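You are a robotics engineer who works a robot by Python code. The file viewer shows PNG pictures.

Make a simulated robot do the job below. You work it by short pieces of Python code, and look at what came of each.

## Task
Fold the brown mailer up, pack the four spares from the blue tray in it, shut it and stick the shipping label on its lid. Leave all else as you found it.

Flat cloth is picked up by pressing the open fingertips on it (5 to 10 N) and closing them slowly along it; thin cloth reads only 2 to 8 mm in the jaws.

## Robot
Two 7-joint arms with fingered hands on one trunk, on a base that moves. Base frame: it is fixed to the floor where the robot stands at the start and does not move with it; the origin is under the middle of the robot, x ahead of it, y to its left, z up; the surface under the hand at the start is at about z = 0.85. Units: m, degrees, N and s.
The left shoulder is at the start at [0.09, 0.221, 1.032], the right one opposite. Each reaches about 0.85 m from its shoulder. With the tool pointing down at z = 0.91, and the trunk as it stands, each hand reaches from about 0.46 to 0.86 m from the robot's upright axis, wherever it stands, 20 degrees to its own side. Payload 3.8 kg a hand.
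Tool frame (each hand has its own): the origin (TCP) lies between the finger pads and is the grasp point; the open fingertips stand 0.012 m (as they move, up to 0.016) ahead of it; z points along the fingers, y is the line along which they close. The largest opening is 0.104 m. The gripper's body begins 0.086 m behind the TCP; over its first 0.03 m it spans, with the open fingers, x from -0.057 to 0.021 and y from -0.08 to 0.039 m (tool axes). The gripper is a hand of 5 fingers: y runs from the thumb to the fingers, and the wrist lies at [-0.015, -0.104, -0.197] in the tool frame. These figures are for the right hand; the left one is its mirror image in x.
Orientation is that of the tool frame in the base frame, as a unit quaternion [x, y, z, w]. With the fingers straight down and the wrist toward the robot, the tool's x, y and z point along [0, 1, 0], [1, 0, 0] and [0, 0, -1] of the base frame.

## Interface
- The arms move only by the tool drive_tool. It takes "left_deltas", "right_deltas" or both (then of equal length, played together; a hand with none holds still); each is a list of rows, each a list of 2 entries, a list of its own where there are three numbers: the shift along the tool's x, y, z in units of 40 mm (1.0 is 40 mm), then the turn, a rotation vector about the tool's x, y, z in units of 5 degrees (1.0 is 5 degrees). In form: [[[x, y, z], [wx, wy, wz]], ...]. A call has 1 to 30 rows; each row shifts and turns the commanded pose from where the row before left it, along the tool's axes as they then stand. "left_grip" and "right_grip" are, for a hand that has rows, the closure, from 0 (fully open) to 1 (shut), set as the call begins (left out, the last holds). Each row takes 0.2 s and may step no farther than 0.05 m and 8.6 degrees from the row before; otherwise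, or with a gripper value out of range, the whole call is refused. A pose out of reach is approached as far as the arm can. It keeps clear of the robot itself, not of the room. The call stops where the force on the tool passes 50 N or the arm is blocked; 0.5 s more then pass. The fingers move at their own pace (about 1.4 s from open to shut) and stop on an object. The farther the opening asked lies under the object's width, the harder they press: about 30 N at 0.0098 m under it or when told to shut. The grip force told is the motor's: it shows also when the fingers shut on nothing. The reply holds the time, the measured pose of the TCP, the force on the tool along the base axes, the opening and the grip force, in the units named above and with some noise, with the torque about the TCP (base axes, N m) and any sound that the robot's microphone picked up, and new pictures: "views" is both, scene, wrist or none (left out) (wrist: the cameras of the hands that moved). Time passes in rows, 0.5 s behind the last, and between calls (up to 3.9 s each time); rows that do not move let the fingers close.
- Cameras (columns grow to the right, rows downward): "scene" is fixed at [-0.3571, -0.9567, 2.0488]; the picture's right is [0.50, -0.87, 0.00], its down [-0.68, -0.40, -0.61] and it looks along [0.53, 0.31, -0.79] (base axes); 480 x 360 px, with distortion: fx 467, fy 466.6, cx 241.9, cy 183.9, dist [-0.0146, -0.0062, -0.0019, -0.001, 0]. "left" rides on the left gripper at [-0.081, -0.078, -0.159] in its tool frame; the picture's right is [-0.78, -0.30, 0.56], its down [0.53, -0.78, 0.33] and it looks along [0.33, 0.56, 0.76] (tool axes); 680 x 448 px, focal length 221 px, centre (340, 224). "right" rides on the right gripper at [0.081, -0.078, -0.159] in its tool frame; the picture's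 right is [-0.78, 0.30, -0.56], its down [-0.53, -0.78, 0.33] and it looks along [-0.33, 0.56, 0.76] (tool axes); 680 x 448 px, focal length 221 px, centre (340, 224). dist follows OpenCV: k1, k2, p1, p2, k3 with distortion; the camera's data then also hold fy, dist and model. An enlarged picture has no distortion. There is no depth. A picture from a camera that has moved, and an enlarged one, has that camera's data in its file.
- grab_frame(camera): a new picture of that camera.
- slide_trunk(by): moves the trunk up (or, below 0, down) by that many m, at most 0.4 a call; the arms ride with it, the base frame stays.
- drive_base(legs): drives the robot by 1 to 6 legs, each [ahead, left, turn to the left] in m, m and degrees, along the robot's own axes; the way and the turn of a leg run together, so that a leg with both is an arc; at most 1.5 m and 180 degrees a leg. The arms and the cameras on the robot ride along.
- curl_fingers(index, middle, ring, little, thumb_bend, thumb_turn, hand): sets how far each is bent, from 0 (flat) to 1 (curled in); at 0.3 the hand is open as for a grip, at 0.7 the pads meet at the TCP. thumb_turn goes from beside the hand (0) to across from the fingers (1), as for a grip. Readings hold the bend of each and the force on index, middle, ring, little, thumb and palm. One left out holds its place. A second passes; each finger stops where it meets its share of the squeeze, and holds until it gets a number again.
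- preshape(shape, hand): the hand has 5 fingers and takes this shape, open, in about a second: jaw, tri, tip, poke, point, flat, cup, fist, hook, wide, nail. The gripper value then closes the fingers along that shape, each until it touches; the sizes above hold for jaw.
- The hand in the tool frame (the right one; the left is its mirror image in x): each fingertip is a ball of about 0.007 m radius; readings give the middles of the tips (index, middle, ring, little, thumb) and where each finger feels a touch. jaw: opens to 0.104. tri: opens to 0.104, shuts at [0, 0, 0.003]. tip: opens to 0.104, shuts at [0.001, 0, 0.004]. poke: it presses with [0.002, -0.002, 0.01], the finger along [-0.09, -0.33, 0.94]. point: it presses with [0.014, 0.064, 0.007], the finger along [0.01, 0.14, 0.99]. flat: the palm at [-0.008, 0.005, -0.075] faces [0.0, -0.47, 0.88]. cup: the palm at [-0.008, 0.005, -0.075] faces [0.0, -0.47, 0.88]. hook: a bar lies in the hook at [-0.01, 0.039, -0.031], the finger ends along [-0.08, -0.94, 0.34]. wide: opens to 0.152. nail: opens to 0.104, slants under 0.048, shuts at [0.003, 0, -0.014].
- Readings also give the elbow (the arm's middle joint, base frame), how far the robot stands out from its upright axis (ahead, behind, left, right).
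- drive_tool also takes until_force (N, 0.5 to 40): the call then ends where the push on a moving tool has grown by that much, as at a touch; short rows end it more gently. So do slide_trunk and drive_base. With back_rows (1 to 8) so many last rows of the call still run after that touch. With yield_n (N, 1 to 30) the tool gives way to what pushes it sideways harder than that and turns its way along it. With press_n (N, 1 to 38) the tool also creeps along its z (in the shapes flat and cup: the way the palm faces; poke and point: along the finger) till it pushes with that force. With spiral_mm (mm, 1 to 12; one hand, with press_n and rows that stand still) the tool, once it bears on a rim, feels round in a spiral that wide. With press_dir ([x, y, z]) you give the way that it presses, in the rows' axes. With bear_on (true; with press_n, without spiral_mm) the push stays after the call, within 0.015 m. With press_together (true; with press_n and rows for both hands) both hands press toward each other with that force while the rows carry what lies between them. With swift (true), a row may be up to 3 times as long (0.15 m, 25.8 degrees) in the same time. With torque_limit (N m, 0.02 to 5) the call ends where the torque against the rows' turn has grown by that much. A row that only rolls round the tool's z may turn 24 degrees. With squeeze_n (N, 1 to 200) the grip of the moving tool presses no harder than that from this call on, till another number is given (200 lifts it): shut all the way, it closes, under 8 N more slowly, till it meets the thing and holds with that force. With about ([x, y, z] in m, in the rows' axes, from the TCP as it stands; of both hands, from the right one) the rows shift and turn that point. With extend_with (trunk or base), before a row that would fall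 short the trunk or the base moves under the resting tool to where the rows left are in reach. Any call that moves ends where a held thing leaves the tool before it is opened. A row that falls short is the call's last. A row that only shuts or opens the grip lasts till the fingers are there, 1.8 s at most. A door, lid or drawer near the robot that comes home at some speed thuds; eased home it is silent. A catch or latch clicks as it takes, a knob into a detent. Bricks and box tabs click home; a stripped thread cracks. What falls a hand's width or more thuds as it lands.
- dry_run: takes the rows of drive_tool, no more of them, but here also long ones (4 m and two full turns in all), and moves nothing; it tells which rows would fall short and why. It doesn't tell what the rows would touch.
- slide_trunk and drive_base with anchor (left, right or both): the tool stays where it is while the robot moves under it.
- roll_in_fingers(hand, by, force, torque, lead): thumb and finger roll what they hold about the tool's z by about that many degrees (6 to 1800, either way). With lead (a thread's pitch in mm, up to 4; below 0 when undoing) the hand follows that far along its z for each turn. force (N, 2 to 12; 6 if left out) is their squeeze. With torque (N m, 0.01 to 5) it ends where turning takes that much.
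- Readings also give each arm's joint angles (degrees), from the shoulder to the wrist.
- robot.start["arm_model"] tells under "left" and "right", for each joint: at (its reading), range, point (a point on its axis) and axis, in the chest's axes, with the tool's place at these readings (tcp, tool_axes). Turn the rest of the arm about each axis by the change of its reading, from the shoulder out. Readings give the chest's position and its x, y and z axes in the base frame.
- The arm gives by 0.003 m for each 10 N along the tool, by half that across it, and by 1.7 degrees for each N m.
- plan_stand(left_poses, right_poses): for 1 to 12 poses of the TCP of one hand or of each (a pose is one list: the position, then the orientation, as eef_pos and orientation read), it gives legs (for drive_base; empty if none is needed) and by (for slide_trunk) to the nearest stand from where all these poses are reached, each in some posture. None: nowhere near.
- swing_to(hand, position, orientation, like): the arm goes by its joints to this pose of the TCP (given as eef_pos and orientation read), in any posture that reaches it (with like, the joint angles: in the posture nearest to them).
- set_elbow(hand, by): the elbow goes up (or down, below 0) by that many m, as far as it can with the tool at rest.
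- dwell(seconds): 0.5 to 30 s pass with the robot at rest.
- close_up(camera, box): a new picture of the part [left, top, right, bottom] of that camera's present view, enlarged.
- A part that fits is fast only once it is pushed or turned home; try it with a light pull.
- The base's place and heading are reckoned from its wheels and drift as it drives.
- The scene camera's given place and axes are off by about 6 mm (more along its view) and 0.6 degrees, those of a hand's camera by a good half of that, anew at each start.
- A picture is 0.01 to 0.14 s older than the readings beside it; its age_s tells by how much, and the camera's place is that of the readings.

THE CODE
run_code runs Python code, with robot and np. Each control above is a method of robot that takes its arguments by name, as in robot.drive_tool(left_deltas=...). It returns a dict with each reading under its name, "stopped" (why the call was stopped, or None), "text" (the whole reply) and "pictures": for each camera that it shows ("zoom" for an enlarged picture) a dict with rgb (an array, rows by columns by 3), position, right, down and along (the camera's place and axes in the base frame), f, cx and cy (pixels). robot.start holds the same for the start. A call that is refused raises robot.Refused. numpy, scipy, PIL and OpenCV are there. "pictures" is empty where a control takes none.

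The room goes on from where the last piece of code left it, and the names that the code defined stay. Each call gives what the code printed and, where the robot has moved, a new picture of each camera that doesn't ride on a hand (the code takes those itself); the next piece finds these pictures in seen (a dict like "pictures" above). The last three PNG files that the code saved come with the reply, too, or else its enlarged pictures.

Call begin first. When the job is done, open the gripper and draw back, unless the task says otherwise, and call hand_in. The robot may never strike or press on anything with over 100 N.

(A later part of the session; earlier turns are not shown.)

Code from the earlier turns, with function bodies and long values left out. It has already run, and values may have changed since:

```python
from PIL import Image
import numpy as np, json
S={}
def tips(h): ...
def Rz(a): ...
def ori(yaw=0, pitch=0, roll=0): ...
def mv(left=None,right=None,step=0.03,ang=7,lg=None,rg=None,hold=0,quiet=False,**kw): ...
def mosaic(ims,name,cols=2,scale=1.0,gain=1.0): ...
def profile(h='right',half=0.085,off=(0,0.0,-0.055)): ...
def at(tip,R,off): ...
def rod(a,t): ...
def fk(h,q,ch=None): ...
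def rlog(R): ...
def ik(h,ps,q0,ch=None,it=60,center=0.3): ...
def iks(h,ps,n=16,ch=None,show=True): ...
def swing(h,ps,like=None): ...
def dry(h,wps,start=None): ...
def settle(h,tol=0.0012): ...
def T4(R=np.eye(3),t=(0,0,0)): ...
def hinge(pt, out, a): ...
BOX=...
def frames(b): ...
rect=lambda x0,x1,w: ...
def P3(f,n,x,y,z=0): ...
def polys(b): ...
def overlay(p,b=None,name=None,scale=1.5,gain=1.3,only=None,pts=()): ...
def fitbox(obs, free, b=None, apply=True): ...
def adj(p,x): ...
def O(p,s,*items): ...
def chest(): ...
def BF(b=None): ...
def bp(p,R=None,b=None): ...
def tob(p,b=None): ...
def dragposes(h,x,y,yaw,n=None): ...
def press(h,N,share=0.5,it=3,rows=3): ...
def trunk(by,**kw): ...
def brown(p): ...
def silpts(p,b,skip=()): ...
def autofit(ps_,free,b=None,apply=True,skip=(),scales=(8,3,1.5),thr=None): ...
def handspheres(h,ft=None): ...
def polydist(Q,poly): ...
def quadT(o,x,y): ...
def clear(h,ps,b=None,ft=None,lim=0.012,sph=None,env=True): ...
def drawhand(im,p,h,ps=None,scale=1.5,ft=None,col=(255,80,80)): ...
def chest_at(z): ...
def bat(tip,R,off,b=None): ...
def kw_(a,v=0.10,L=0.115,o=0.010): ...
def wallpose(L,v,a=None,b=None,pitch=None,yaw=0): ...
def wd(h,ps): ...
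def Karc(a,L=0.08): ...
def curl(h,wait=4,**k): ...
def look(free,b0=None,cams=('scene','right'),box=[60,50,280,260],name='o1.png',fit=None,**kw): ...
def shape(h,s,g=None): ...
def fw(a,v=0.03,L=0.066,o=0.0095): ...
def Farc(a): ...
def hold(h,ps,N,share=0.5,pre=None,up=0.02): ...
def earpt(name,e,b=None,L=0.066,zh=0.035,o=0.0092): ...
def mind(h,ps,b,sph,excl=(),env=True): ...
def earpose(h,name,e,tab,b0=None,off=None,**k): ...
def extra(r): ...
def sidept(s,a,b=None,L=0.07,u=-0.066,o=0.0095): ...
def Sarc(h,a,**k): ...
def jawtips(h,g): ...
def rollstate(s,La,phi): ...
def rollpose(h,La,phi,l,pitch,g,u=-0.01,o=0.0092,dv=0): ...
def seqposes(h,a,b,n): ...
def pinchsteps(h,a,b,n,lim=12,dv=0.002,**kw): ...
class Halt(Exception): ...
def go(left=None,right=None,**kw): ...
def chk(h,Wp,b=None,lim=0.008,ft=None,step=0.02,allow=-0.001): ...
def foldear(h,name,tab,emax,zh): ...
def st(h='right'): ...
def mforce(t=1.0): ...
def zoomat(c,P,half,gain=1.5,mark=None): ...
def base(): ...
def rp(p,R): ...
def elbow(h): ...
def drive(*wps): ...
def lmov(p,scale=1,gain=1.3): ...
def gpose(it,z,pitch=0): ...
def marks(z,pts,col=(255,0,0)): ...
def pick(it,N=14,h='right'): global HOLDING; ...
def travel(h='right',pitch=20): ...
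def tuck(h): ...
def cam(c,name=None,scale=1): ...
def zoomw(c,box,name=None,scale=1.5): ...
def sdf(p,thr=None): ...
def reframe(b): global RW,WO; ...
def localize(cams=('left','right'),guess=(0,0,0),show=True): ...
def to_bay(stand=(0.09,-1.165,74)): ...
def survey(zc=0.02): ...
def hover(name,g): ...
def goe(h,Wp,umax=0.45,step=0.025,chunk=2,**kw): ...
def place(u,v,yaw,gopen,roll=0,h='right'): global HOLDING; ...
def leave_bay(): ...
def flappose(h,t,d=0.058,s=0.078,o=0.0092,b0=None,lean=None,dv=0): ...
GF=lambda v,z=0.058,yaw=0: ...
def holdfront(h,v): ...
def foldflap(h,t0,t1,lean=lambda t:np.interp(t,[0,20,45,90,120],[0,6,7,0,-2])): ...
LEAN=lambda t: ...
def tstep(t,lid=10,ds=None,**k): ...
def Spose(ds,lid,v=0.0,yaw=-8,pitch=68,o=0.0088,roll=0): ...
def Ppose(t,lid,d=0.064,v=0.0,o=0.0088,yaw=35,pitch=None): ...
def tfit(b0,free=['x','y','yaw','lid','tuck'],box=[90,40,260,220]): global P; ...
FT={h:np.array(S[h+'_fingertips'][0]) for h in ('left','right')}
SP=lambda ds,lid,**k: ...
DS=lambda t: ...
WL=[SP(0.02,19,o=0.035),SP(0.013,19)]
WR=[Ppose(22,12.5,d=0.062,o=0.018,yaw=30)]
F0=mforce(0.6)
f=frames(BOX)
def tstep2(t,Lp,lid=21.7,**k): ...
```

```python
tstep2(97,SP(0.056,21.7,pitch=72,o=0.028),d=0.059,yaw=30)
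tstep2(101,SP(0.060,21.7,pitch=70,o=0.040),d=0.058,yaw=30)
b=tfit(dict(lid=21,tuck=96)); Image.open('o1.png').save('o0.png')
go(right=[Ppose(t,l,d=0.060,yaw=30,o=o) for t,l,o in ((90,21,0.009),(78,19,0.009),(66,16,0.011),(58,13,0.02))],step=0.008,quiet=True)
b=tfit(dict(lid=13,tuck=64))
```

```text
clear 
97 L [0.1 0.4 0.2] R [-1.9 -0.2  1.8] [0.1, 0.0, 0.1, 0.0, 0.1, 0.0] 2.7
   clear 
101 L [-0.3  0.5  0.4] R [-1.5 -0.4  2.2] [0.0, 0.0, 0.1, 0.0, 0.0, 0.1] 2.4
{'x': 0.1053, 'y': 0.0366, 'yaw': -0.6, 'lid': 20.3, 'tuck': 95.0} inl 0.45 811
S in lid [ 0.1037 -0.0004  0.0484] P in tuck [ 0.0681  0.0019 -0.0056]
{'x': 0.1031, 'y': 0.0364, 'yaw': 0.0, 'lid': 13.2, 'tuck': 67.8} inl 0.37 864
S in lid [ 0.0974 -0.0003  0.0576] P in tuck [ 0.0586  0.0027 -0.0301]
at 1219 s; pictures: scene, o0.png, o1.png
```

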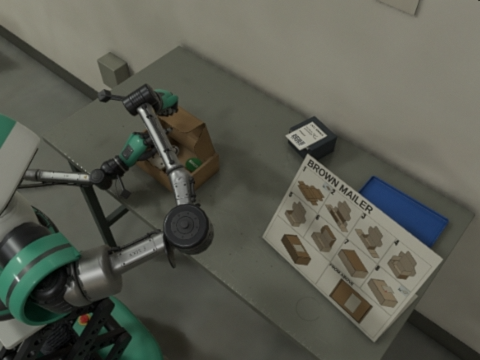

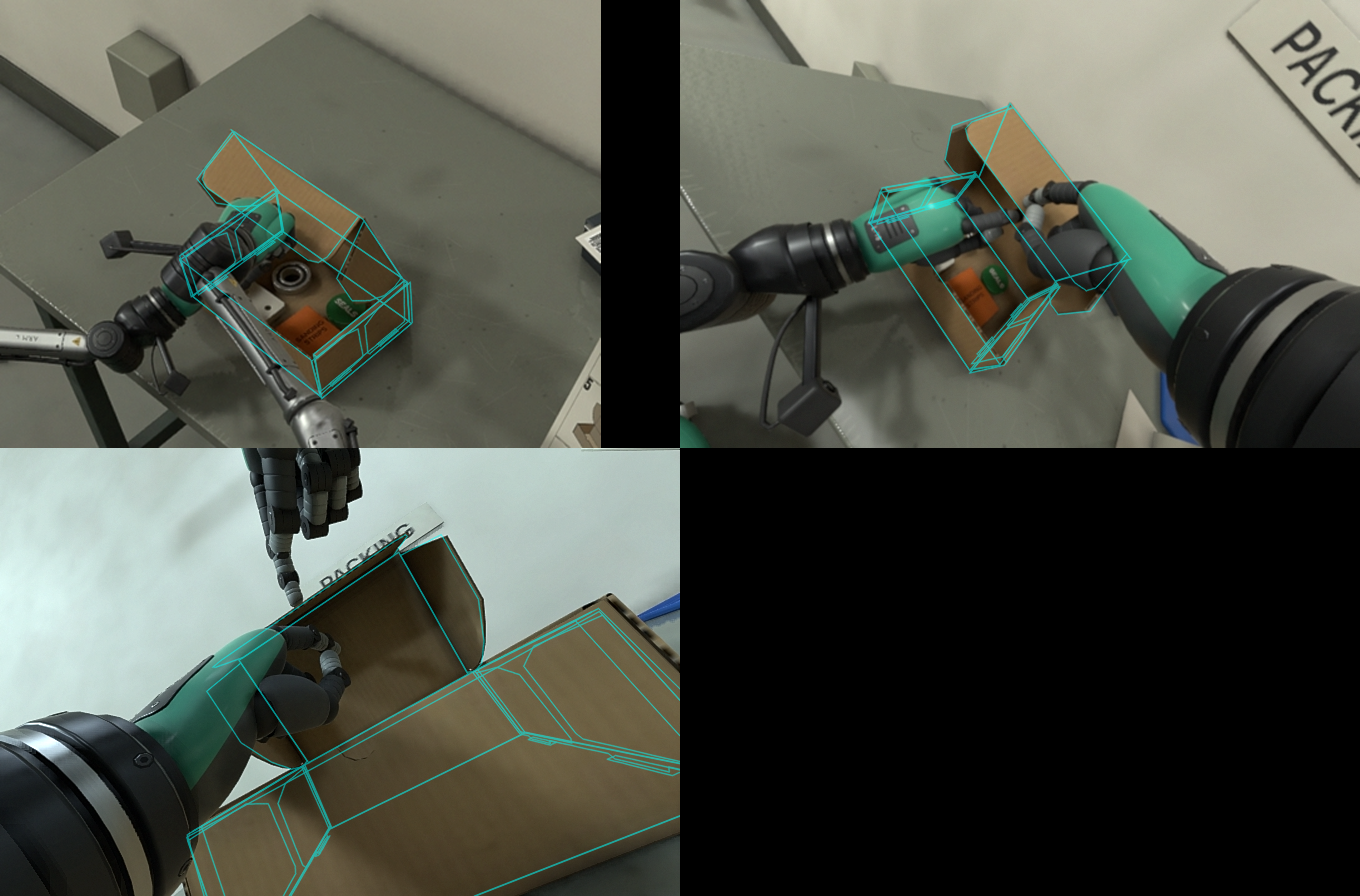

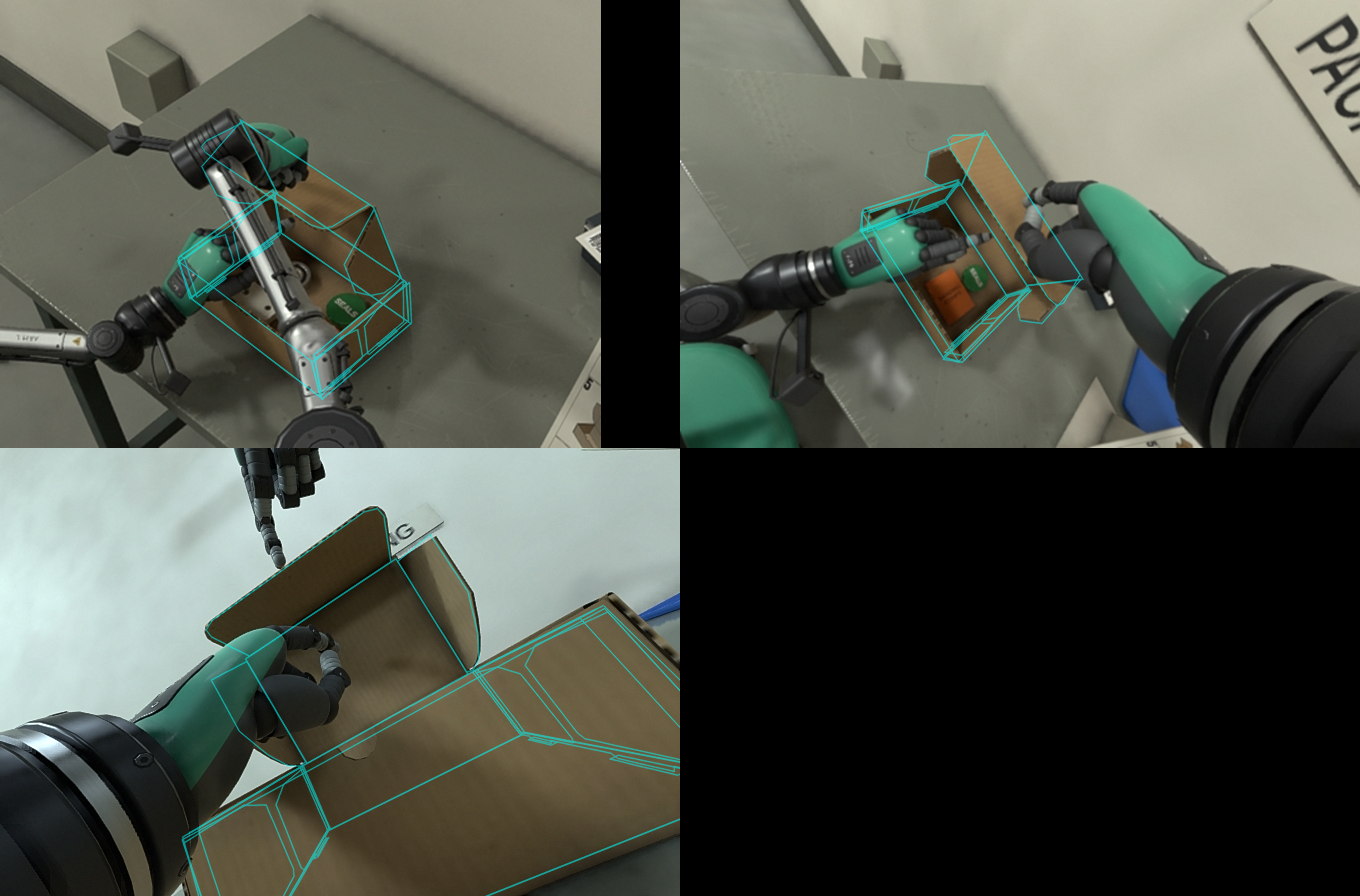

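```python
BOX.update(b); BOX.update(x=0.101)
def Bpose(tip,yaw=-12,pitch=45,b=None): return bat(tip,ori(yaw,pitch),FT['left'],b)
WL=[Bpose([-0.04,0,0.19],pitch=66),Bpose([-0.10,0,0.19],pitch=60),Bpose([-0.13,0,0.10],pitch=50)]
okl=chk('left',WL,lim=0.008)
def Apose(s,lid,o=0.0088,v=0.0,yaw=65,pitch=0,roll=0,b=None):
    f=frames(dict(b or BOX,lid=lid)); return at(P3(f,'lid',s,v,-o),Rz(BOX['yaw'])@ori(yaw,pitch,roll),FT['right'])
for yaw in (45,60,75):
  for pt in (-10,5,20):
    print(yaw,pt,[('%.2f'%wd('right',Apose(s,l,yaw=yaw,pitch=pt)),clear('right',Apose(s,l,yaw=yaw,pitch=pt),dict(BOX,lid=l),lim=0.01).replace('lid:indexTip -0','')) for s,l in ((0.15,13),(0.14,50),(0.042,52),(0.042,70))])
if okl: go(left=WL)
```

```text
left wrist dist 0.259..0.364
left 4 every row is in reach
45 -10 [('0.56', 'lid:indexTip -1, tuck:index2 3(thumb2 9)'), ('0.48', 'lid:indexTip -1'), ('0.54', '(thumb2 3)'), ('0.53', '')]
45 5 [('0.51', 'tuck:thumb2 -5(index2 1), lid:indexTip -1'), ('0.43', 'lid:indexTip -1(thumbTip 8), tuck:thumbTip 8'), ('0.50', 'lid:thumb1 -10(indexTip -0)'), ('0.49', '(thumb2 3)')]
45 20 [('0.47', 'tuck:thumb1 -9(middle2 -9), lid:indexTip -1(ring1 1)'), ('0.39', 'tuck:thumb2 -3(middle1 1), lid:indexTip -1(middle1 1)'), ('0.47', 'lid:palm -14(thumb0 -13), tuck:palm -14(flange -2), dR:palm -8(flange -5)'), ('0.46', 'lid:thumb1 -10(middle2 -2)')]
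60 -10 [('0.59', 'lid:indexTip -1, tuck:index2 2'), ('0.51', 'lid:indexTip -1'), ('0.57', 'lid:indexTip -1(thumb2 9)'), ('0.56', '')]
60 5 [('0.55', 'tuck:thumb2 -3(index2 1), lid:indexTip -1(thumbTip 9)'), ('0.46', 'lid:indexTip -1(thumb2 4), tuck:thumb2 4'), ('0.53', 'lid:thumb2 -4(indexTip -1)'), ('0.53', '(thumb2 7)')]
60 20 [('0.51', 'tuck:thumb1 -12(middle2 -7), lid:middle1 -3(ring2 -3)'), ('0.44', 'tuck:thumb2 -8(middle2 -3), lid:thumb2 -4(middle2 -3)'), ('0.51', 'lid:thumb0 -11(middle2 -3), dR:palm 8'), ('0.51', 'lid:thumb2 -8(indexTip -0)')]
75 -10 [('0.62', 'lid:indexTip -1, tuck:index2 2'), ('0.54', 'lid:indexTip -1'), ('0.60', 'lid:indexTip -1'), ('0.59', '')]
75 5 [('0.59', 'lid:indexTip -1(thumb2 1), tuck:thumb2 -1(index2 1)'), ('0.51', 'lid:indexTip -1(thumb2 3), tuck:thumb2 3'), ('0.58', 'lid:indexTip -1(thumb2 4)'), ('0.57', '')]
75 20 [('0.57', 'tuck:thumb1 -11(index2 1), lid:thumb2 -4(indexTip -1)'), ('0.49', 'lid:thumb2 -9(indexTip -1), tuck:thumb1 -6'), ('0.57', 'lid:thumb2 -9(indexTip -1)'), ('0.56', 'lid:thumb2 -3(indexTip -0)')]
L p [-0.0657  0.0589  0.0523] err [0.3 0.6 0.4] 0.2deg F [-0.8 -0.1 -0.4] w 0.0957 gf 0.1 ff [0.1, 0.1, 0.0, 0.0, 0.1, 0.0] q [4, 50, -54, 140, -60, -60, 83]
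at 1222 s; pictures: scene
```

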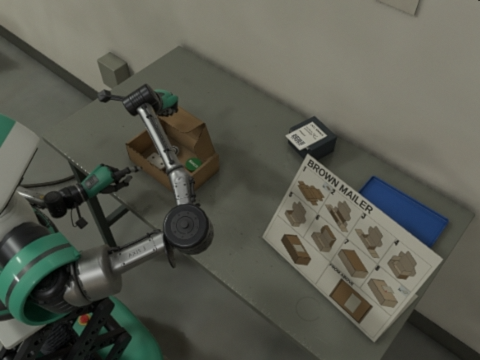

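```python
AP=lambda s,lid,**k: Apose(s,lid,**dict(dict(yaw=52,pitch=-10),**k))
A0=AP(0.149,13,o=0.02)
WR=[(A0[0]+[0,0,0.05],A0[1]),A0]
assert chk('right',WR,lim=0.006); go(right=WR,step=0.02)
P=[zoomw('scene',[100,70,250,210]),zoomat('right',bp([0,0,0.1]),0.22),cam('left')]
for ps_ in ([P[0]],[P[1]],[P[2]],P):
    b=autofit(ps_,['x','y','yaw','lid','tuck','K','F'],b=dict(BOX),apply=False); f=frames(b); print('   front top',P3(f,'F',0.081,0),'hinge',P3(f,'lid',0,0),'crease',P3(f,'tuck',0,0))
mosaic([overlay(p,b,scale=448/p['rgb'].shape[0]) for p in P],'o1.png',cols=2)
```

```text
right wrist dist 0.473..0.600
right 3 every row is in reach
R p [ 0.1384 -0.021   0.2454] err [-1.3 -0.6  1.6] 0.3deg F [0.5 0.1 0.3] w 0.0002 gf 0.1 ff [0.0, 0.0, 0.0, 0.0, 0.0, 0.1] q [107, 9, -77, 51, 94, -81, -13]
{'x': 0.1016, 'y': 0.0361, 'yaw': 0.1, 'lid': 12.2, 'tuck': 68.5, 'K': 90.5, 'F': 87.6} inl 0.78 309
   front top [0.0156 0.0359 0.0824] hinge [0.1833 0.0362 0.0835] crease [0.1475 0.0362 0.2415]
{'x': 0.1075, 'y': 0.0386, 'yaw': -0.1, 'lid': 19.3, 'tuck': 65.2, 'K': 86.7, 'F': 86.7} inl 0.83 155
   front top [0.0203 0.0388 0.0824] hinge [0.1947 0.0384 0.0834] crease [0.1501 0.0385 0.2391]
{'x': 0.2124, 'y': 0.0116, 'yaw': -3.3, 'lid': 1.5, 'tuck': 3.0, 'K': 110.3, 'F': -4.8} inl 0.50 291
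   front top [ 0.0494  0.0209 -0.0052] hinge [0.2664 0.0086 0.0784] crease [0.2064 0.012  0.2289]
{'x': 0.1034, 'y': 0.037, 'yaw': 0.2, 'lid': 12.3, 'tuck': 69.8, 'K': 90.6, 'F': 89.5} inl 0.58 775
   front top [0.0202 0.0367 0.0825] hinge [0.185  0.0372 0.0835] crease [0.1486 0.0371 0.2414]
at 1225 s; pictures: scene, o1.png
```

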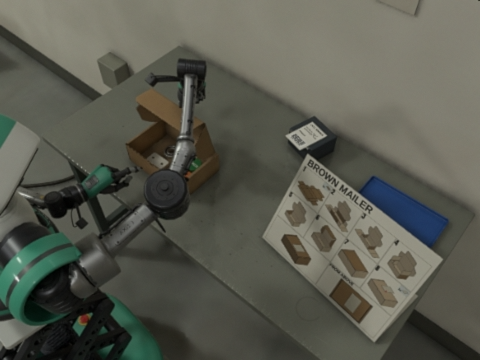

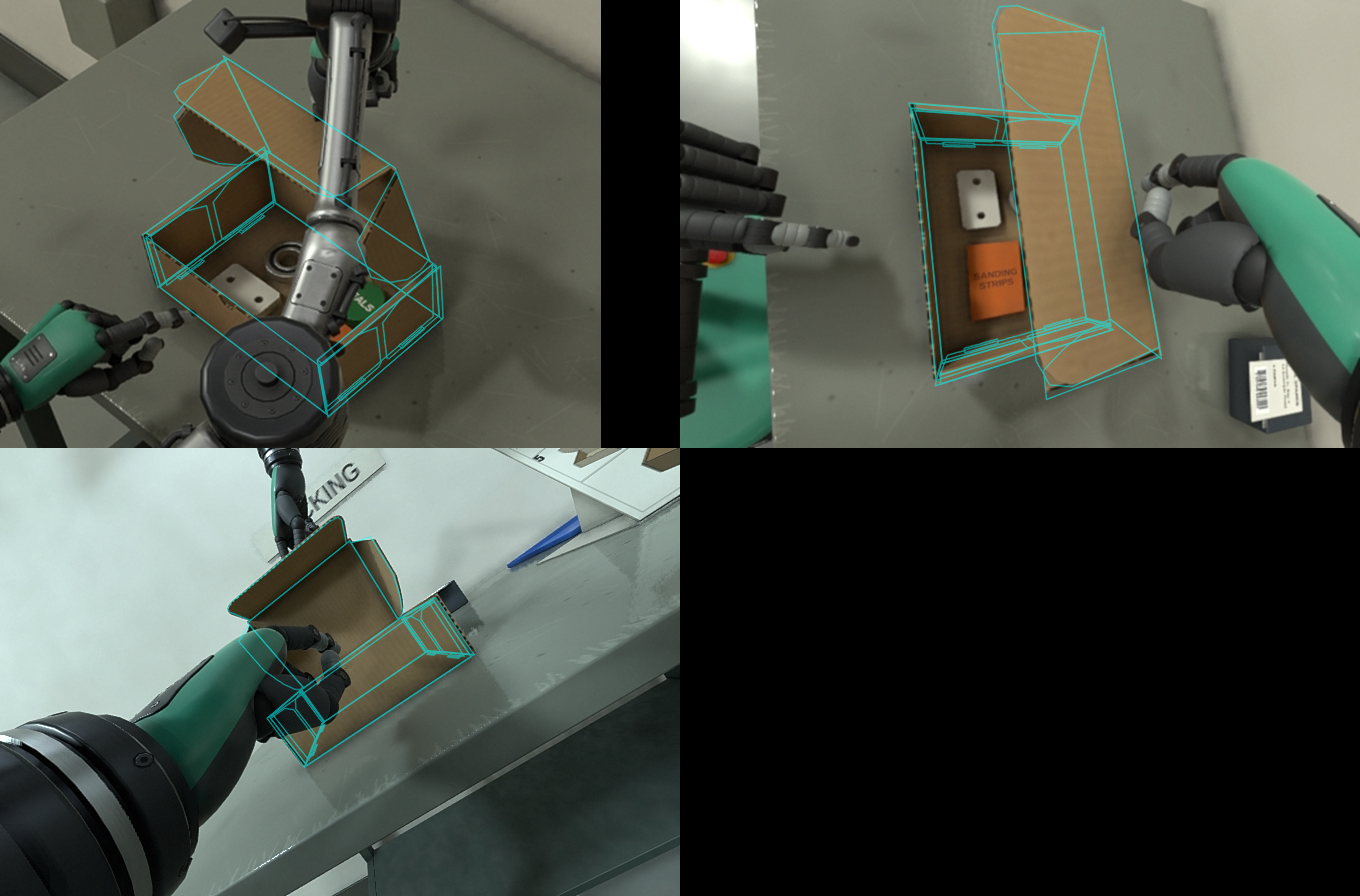

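```python
BOX.update(x=0.1025,y=0.037,yaw=0.1,K=89.5,F=88,lid=13.5,tuck=68,dL=84,dR=81)
WL=[Bpose([-0.11,0,0.064],pitch=45),Bpose([-0.094,0,0.062],pitch=45)]
assert chk('left',WL,lim=0.008,allow=-0.002); go(left=WL,step=0.012)
F0=mforce(0.6)
def rep(tag):
    F=mforce(0.5); M=Rz(BOX['yaw'])
    print(tag,'L',((F['left']-F0['left'])@M).round(1),'R',((F['right']-F0['right'])@M).round(1),S['left_finger forces'],S['right_finger forces'])
    return max(np.linalg.norm(F[h]-F0[h]) for h in F)
def lidto(l0,l1,s0,s1,fmax=6):
    n=int(max(abs(l1-l0)/4,abs(s1-s0)/0.01))+1
    r=mv(right=[AP(s0+(s1-s0)*k,l0+(l1-l0)*k) for k in np.linspace(0,1,n+1)[1:]],step=0.007,ang=3,quiet=True)
    if rep((l1,s1))>fmax or r['stopped']: raise Halt('force')
lidto(10,16,0.149,0.149); lidto(16,24,0.149,0.147); lidto(24,30,0.147,0.145); lidto(30,37,0.145,0.143)
def lfit(b0,free=['x','y','yaw','lid','tuck'],use=(0,1,2)):
    global P
    P=[zoomw('scene',[100,70,250,210]),zoomat('right',bp([0,0,0.1]),0.2),zoomat('left',bp([-0.02,-0.04,0.11]),0.13,gain=1.3)]
    b=autofit([P[i] for i in use],free,b=dict(BOX,**b0),apply=False,scales=(5,3,1.5)) if free else dict(BOX,**b0)
    f=frames(b); print('A in lid',np.linalg.inv(f['lid'])[:3]@np.r_[tips('right')[0],1],'B in tuck',np.linalg.inv(f['tuck'])[:3]@np.r_[tips('left')[0],1],'tuck tip',tob(P3(f,'tuck',0.076,0)))
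    mosaic([overlay(p,b,scale=448/p['rgb'].shape[0]) for p in P]+[np.clip(P[2]['rgb']*1.6,0,255).astype(np.uint8)],'o1.png',cols=2); return b
b=lfit(dict(lid=37))
```

```text
left wrist dist 0.281..0.303
   2 / 3 F:indexTip 1
left 2 every row is in reach
L p [-0.0327  0.0608  0.018 ] err [-0.3  1.1  0.3] 0.3deg F [-0.2  0.7  0.7] w 0.0957 gf 0.1 ff [0.7, 0.1, 0.0, 0.0, 0.0, 0.1] q [8, 48, -52, 133, -50, -56, 81]
(16, 0.149) L [-0.5  0.3 -0.6] R [ 0.3  0.6 -0.1] [1.3, 0.0, 0.0, 0.0, 0.0, 0.1] [0.5, 0.0, 0.0, 0.0, 0.1, 0.0]
(24, 0.147) L [-0.4 -0.5  0.7] R [1.  0.  0.4] [0.5, 0.0, 0.0, 0.0, 0.0, 0.1] [1.3, 0.0, 0.0, 0.0, 0.0, 0.0]
(30, 0.145) L [-0.8  0.5  0.7] R [ 3.6 -0.4  4.3] [0.4, 0.0, 0.0, 0.0, 0.0, 0.0] [1.7, 0.1, 0.0, 0.1, 0.0, 0.0]
(37, 0.143) L [-1.3  0.2 -0.2] R [1.  0.2 1.4] [1.7, 0.1, 0.1, 0.1, 0.0, 0.1] [1.9, 0.0, 0.0, 0.0, 0.0, 0.1]
{'x': 0.1038, 'y': 0.0382, 'yaw': 0.2, 'lid': 36.3, 'tuck': 68.0} inl 0.42 669
A in lid [ 0.1465 -0.0005 -0.0034] B in tuck [ 0.1192 -0.0004  0.128 ] tuck tip [-0.0841  0.0011  0.1967]
at 1234 s; pictures: scene, o1.png
```

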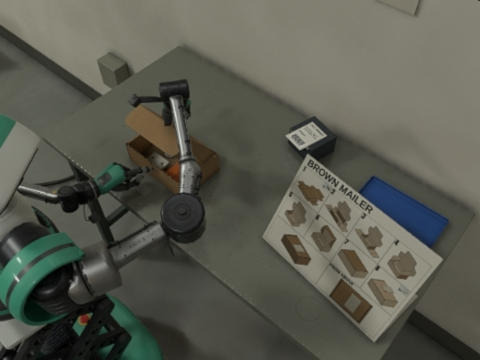

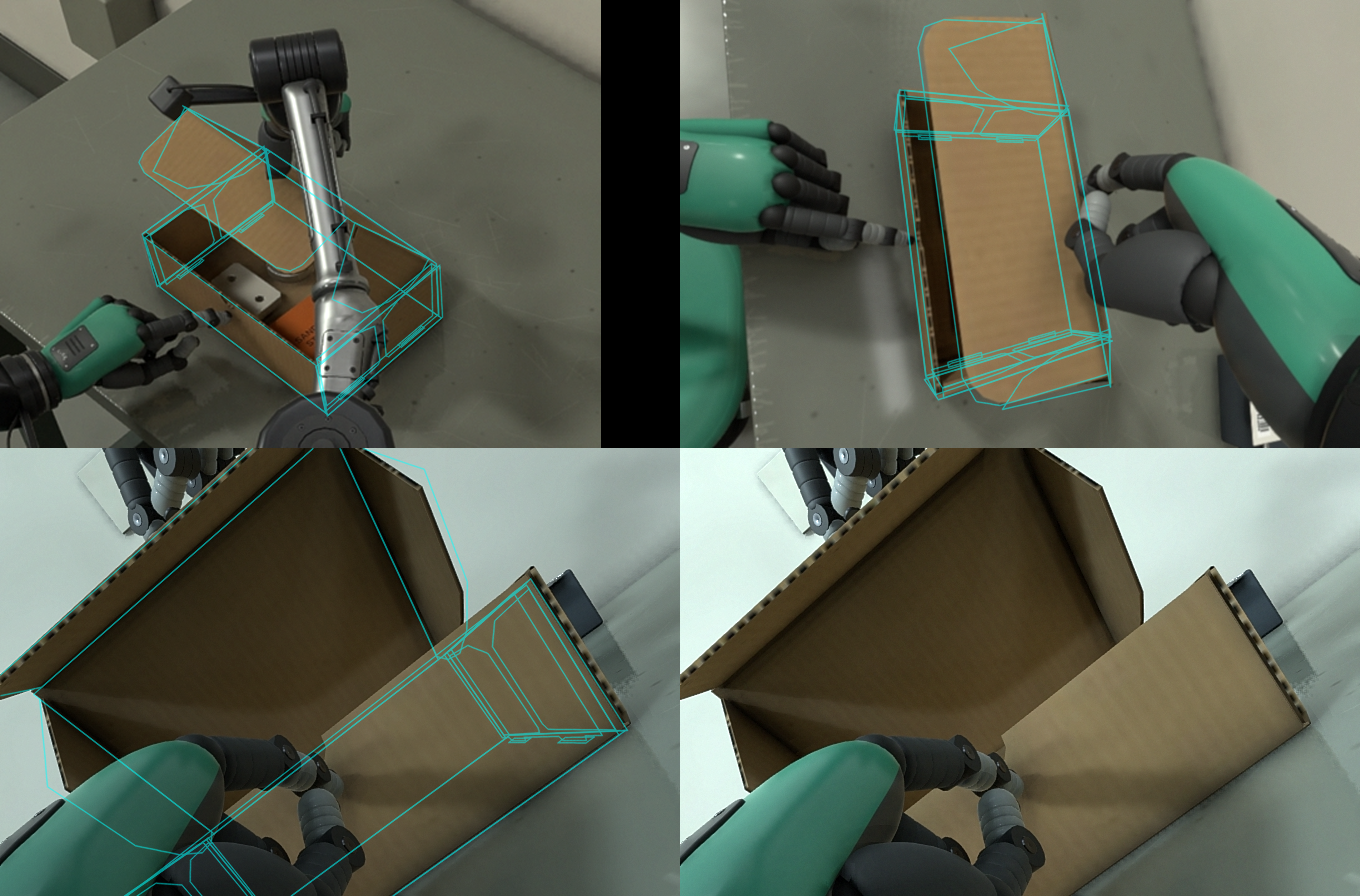

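```python
z1=zoomat('scene',bp([0.03,-0.12,0.1]),0.08,gain=1.7); z2=zoomat('scene',bp([0.03,0.12,0.1]),0.08,gain=1.7)
z3=zoomat('left',bp([0.0,-0.12,0.12]),0.06,gain=1.8); z4=zoomat('right',bp([0.02,-0.12,0.1]),0.07,gain=1.4)
mosaic([z1['view'],z2['view'],z3['view'],z4['view']],'o1.png',cols=2)
b5=autofit([P[2]],['dL','dR'],b=dict(b,dL=88,dR=88),apply=False,scales=(5,3,1.5))
```

```text
{'dL': 94.2, 'dR': 85.2} inl 0.24 154
at 1234 s; pictures: o1.png
```

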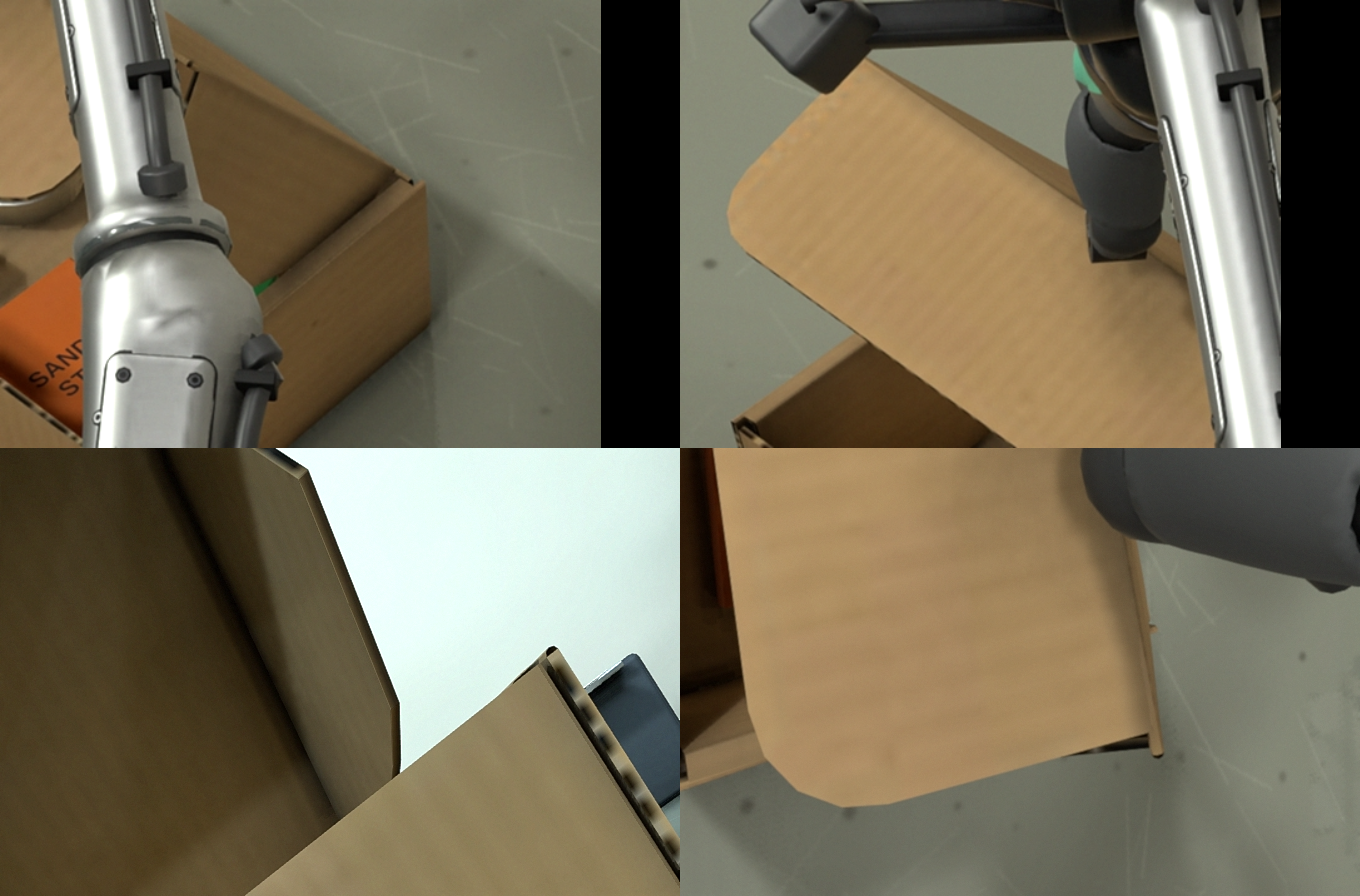

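```python
BOX.update(lid=37,dL=87,dR=87)
lidto(37,44,0.143,0.14); lidto(44,52,0.14,0.135)
b=lfit(dict(lid=52))
for s,l in ((0.1,52),(0.07,52),(0.045,52),(0.045,68)): print(s,l,'%.3f'%wd('right',AP(s,l)),clear('right',AP(s,l),dict(BOX,lid=l)))
```

```text
(44, 0.14) L [-1.3 -0.3 -0.3] R [0.8 0.2 1.2] [1.5, 0.0, 0.0, 0.0, 0.0, 0.0] [1.9, 0.1, 0.1, 0.1, 0.1, 0.1]
(52, 0.135) L [-1.1 -0.1 -0.1] R [0.6 0.9 1.5] [1.9, 0.0, 0.0, 0.1, 0.0, 0.1] [1.1, 0.1, 0.0, 0.1, 0.0, 0.0]
{'x': 0.1009, 'y': 0.0383, 'yaw': 0.3, 'lid': 49.1, 'tuck': 72.5} inl 0.43 639
A in lid [ 0.1365 -0.0004 -0.0029] B in tuck [ 0.113  -0.0004  0.08  ] tuck tip [-0.105   0.0009  0.1512]
0.1 52 0.519 lid:indexTip -0(thumb2 5), tuck:thumb1 11
0.07 52 0.539 lid:indexTip -0(thumb2 5)
0.045 52 0.557 lid:indexTip -0(thumb2 5)
0.045 68 0.548 lid:indexTip -0
at 1237 s; pictures: scene, o1.png
```

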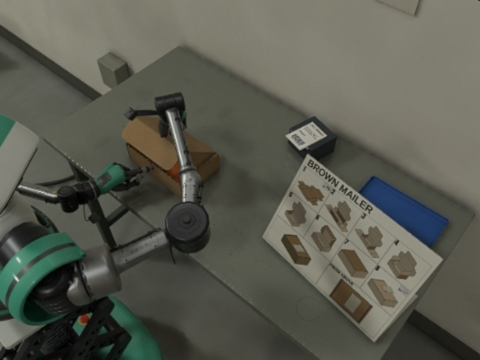

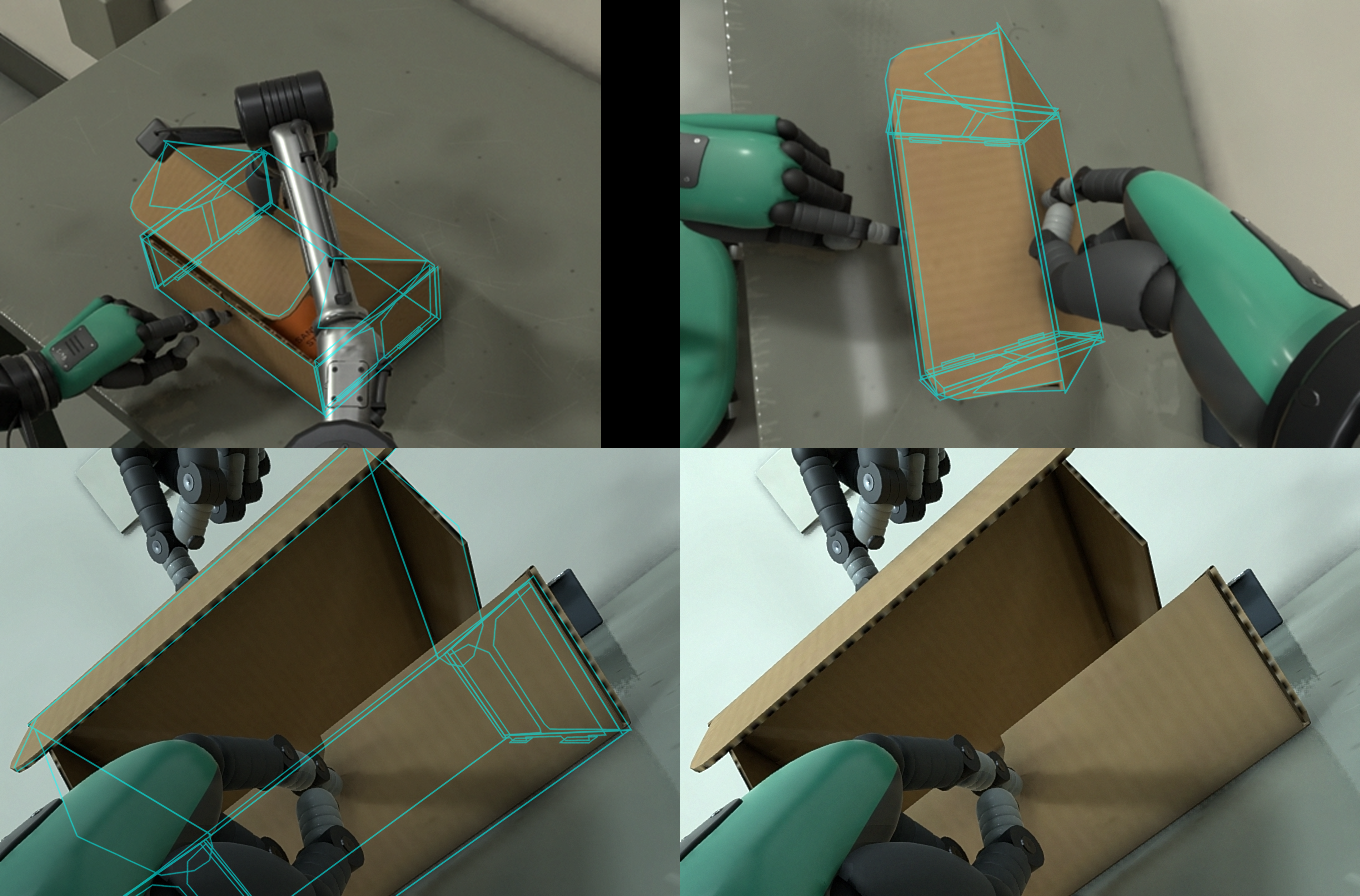

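```python
BOX.update(lid=52,x=0.1015,y=0.038,yaw=0.25)
lidto(52,52,0.135,0.10); lidto(52,52,0.10,0.07)
b=lfit(dict(lid=50,tuck=70))
lidto(52,52,0.07,0.048,fmax=8)
b=lfit(dict(lid=b['lid'],tuck=70))
```

```text
(52, 0.1) L [0.1 0.1 0.4] R [0.3 0.2 0.5] [1.2, 0.1, 0.0, 0.0, 0.0, 0.1] [1.0, 0.0, 0.0, 0.0, 0.1, 0.1]
(52, 0.07) L [-0.6  0.6 -0.4] R [0.4 0.1 0.5] [1.0, 0.0, 0.0, 0.1, 0.1, 0.0] [1.0, 0.0, 0.0, 0.1, 0.1, 0.0]
{'x': 0.1006, 'y': 0.037, 'yaw': 0.2, 'lid': 47.2, 'tuck': 75.5} inl 0.50 601
A in lid [ 0.0758  0.0022 -0.004 ] B in tuck [0.1193 0.0005 0.0805] tuck tip [-0.0999 -0.0009  0.1541]
(52, 0.048) L [-0.8 -0.2 -0.1] R [0.5 0.3 1.5] [0.9, 0.1, 0.1, 0.0, 0.0, 0.1] [2.1, 0.0, 0.0, 0.1, 0.0, 0.1]
{'x': 0.1, 'y': 0.0367, 'yaw': -0.0, 'lid': 47.1, 'tuck': 74.4} inl 0.50 591
A in lid [ 0.0515  0.0012 -0.004 ] B in tuck [0.1171 0.001  0.0836] tuck tip [-0.1011 -0.0008  0.1556]
at 1244 s; pictures: scene, o1.png
```

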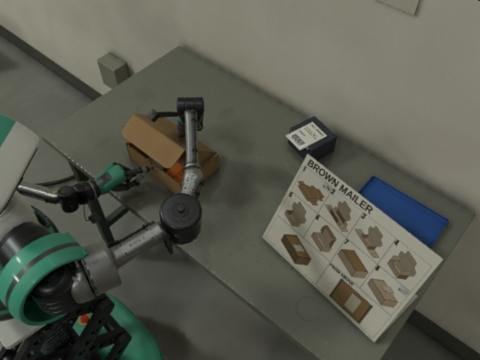

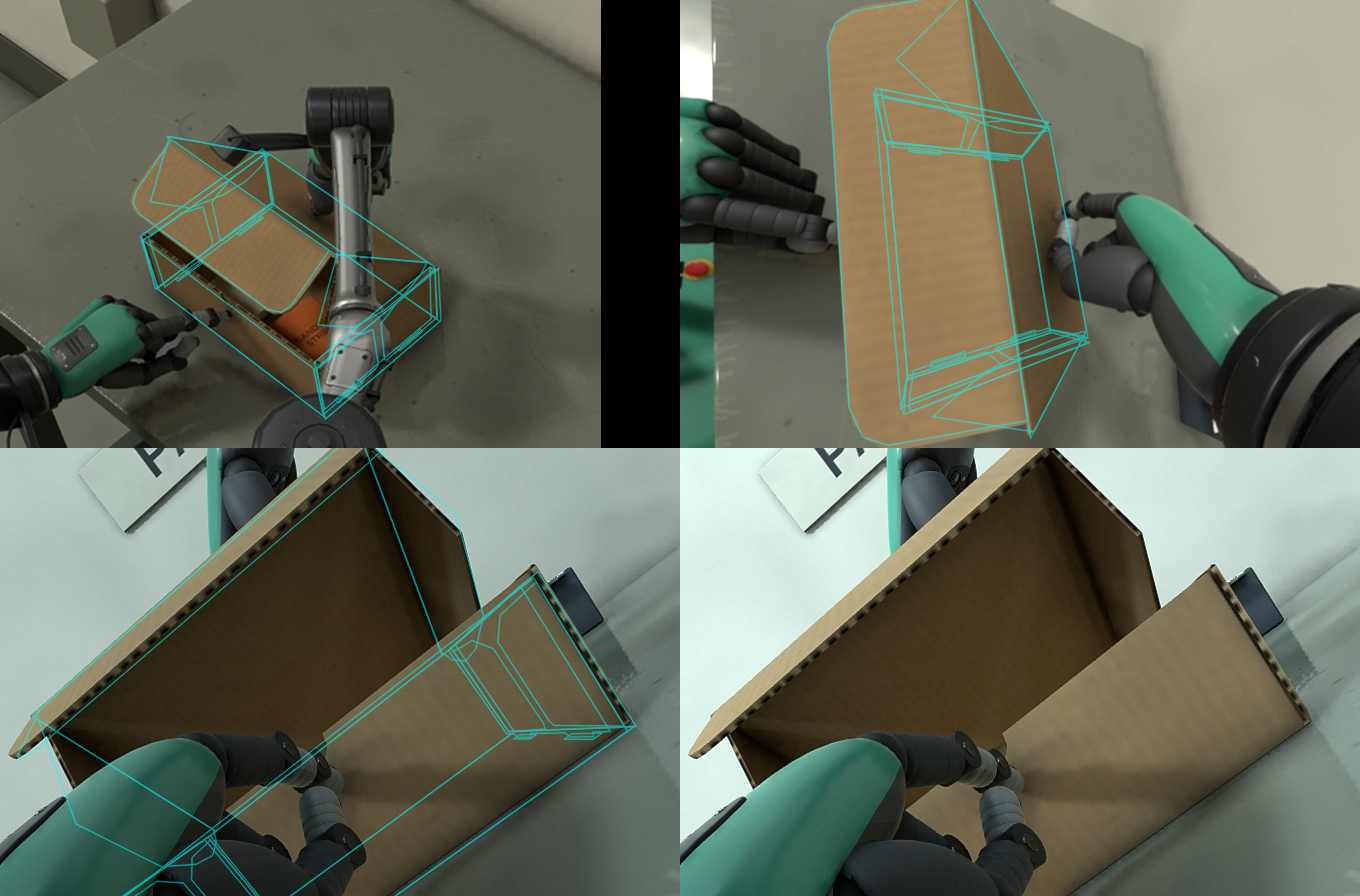

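```python
Pl=cam('left')
bl=autofit([Pl],['x','y','z','yaw','lid','tuck'],b=dict(BOX,lid=49,tuck=70,z=0.005),apply=False,scales=(4,2,1.2))
bs=autofit([P[0]],['x','y','yaw','lid','tuck'],b=dict(BOX,lid=49,tuck=70),apply=False,scales=(4,2,1.2))
mosaic([overlay(Pl,bl,scale=1),overlay(P[0],bs,scale=448/P[0]['rgb'].shape[0])],'o1.png',cols=2)
def BT(t,lid,d=0.060,o=0.0088,yaw=-12,pitch=45,v=0):
    f=frames(dict(BOX,lid=lid,tuck=t)); return at(P3(f,'tuck',d,v,-o),Rz(BOX['yaw'])@ori(yaw,pitch),FT['left'])
for t,l,d in ((68,50,0.058),(85,50,0.06),(104,52,0.062),(104,60,0.06),(104,66,0.054),(104,70,0.046),(104,74,0.036)):
    bb=dict(BOX,lid=l,tuck=t); f=frames(bb)
    print(t,l,d,'tip',tob(P3(f,'tuck',0.076,0))[[0,2]],[('%.3f'%wd('left',BT(t,l,d,pitch=pt)),clear('left',BT(t,l,d,pitch=pt),bb)) for pt in (35,48)])
```

```text
{'x': 0.1076, 'y': 0.0352, 'z': 0.0038, 'yaw': -0.6, 'lid': 46.2, 'tuck': 70.2} inl 0.74 261
{'x': 0.102, 'y': 0.0359, 'yaw': 0.0, 'lid': 48.2, 'tuck': 66.3} inl 0.68 247
68 50 0.058 tip [-0.1074  0.1536] [('0.220', 'tuck:indexTip -0'), ('0.239', 'tuck:indexTip 0')]
85 50 0.06 tip [-0.0942  0.1354] [('0.231', 'tuck:indexTip -0'), ('0.253', 'tuck:indexTip -0')]
104 52 0.062 tip [-0.0751  0.1152] [('0.250', 'tuck:indexTip -0'), ('0.274', 'tuck:indexTip -0')]
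104 60 0.06 tip [-0.078   0.0928] [('0.256', 'tuck:indexTip -0'), ('0.285', 'tuck:indexTip -0')]
104 66 0.054 tip [-0.078   0.0759] [('0.262', 'tuck:indexTip -0, F:indexTip 8'), ('0.292', 'tuck:indexTip -0, F:indexTip 8')]
104 70 0.046 tip [-0.0771  0.0647] [('0.264', 'tuck:indexTip -0, F:indexTip 5'), ('0.295', 'tuck:indexTip -0, F:indexTip 5')]
104 74 0.036 tip [-0.0754  0.0536] [('0.265', 'tuck:indexTip -0, F:indexTip 3'), ('0.296', 'tuck:indexTip -0, F:indexTip 3')]
at 1244 s; pictures: o1.png
```

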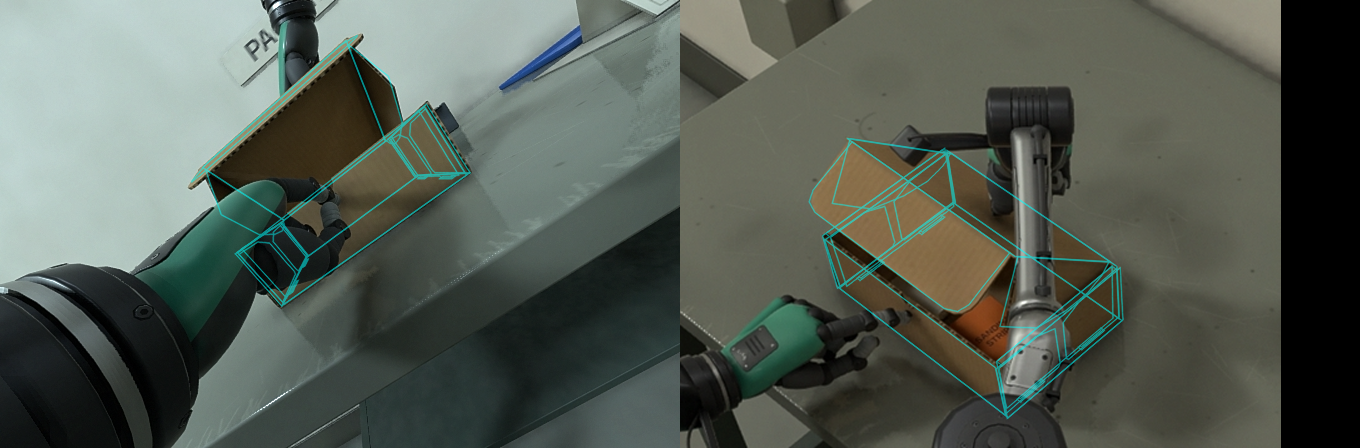

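```python
BOX.update(lid=48,tuck=68,x=0.1015,y=0.037,yaw=0.1)
BQ=lambda t,lid,d=0.060,**k: BT(t,lid,d,**dict(dict(yaw=6,pitch=54),**k))
WL=[Bpose([-0.125,0,0.07],pitch=50,yaw=0),Bpose([-0.135,0,0.16],pitch=58,yaw=6),BQ(68,48,0.058,o=0.022)]
assert chk('left',WL,lim=0.008); go(left=WL,step=0.015)
rep('free')
def both(t,lid,d,s=0.048,oA=0.0055,fmax=7,lidA=None):
    r=mv(left=[BQ(t,lid,d)],right=[AP(s,lid if lidA is None else lidA,o=oA)],step=0.005,ang=3,quiet=True)
    if rep((t,lid,d))>fmax or r['stopped']: raise Halt('force')
for t,l,d in ((70,48,0.058),(80,49,0.059),(90,50,0.06),(98,51,0.061),(103,52,0.061)): both(t,l,d)
def sfit(b0):
    global P
    P=[zoomw('scene',[100,70,250,210]),zoomat('right',bp([0,0,0.1]),0.2),cam('left')]
    bs=autofit(P[:1],['x','y','yaw','lid','tuck'],b=dict(BOX,**b0),apply=False,scales=(4,2,1.2))
    bl=autofit(P[2:],['x','y','z','yaw','lid','tuck'],b=dict(BOX,**dict(b0,x=BOX['x']+0.005,z=0.004)),apply=False,scales=(4,2,1.2))
    for b in (bs,bl): f=frames(b); print('tuck tip',tob(P3(f,'tuck',0.076,0))-tob(P3(f,'F',0.081,0)))
    z=zoomat('scene',bp([-0.08,-0.06,0.1]),0.09,gain=1.7)
    mosaic([overlay(P[0],bs,scale=448/P[0]['rgb'].shape[0]),overlay(P[1],bs,scale=1),overlay(P[2],bl,scale=1),z['view']],'o1.png',cols=2); return bs,bl
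bs,bl=sfit(dict(lid=52,tuck=102))
```

```text
left wrist dist 0.278..0.315
left 4 every row is in reach
L p [-0.0341  0.0469  0.1375] err [1.  0.2 0.5] 0.3deg F [-0.5 -0.1  0. ] w 0.0960 gf 0.0 ff [0.0, 0.0, 0.1, 0.1, 0.0, 0.1] q [11, 25, -54, 138, -64, -77, 61]
free L [0.6 0.3 0.3] R [1.5 0.4 1.3] [0.1, 0.0, 0.1, 0.0, 0.0, 0.0] [2.2, 0.0, 0.0, 0.0, 0.0, 0.0]
(70, 48, 0.058) L [0.2 0.4 0.1] R [0.8 0.8 1.7] [0.1, 0.0, 0.0, 0.0, 0.0, 0.1] [2.3, 0.0, 0.1, 0.1, 0.0, 0.0]
(80, 49, 0.059) L [0.1 0.1 1.3] R [0.4 0.6 0.3] [1.1, 0.1, 0.1, 0.0, 0.1, 0.1] [1.3, 0.0, 0.0, 0.1, 0.0, 0.1]
(90, 50, 0.06) L [-0.3 -0.2  1.4] R [0.8 0.4 0.8] [1.5, 0.1, 0.1, 0.0, 0.0, 0.0] [1.5, 0.0, 0.0, 0.0, 0.0, 0.0]
(98, 51, 0.061) L [-0.9 -0.3  2. ] R [0.  0.3 0.1] [2.6, 0.1, 0.1, 0.0, 0.0, 0.0] [0.4, 0.0, 0.0, 0.0, 0.1, 0.1]
(103, 52, 0.061) L [-1.6 -0.4  2.6] R [ 0.2 -0.1 -0.6] [2.6, 0.0, 0.0, 0.0, 0.0, 0.0] [0.1, 0.0, 0.0, 0.0, 0.0, 0.0]
{'x': 0.1013, 'y': 0.0356, 'yaw': -0.2, 'lid': 53.1, 'tuck': 95.6} inl 0.67 250
{'x': 0.1055, 'y': 0.036, 'z': 0.0018, 'yaw': -0.2, 'lid': 51.4, 'tuck': 102.0} inl 0.69 232
tuck tip [-0.0002  0.      0.0347]
tuck tip [ 0.0082 -0.      0.0356]
at 1256 s; pictures: scene, o1.png
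```

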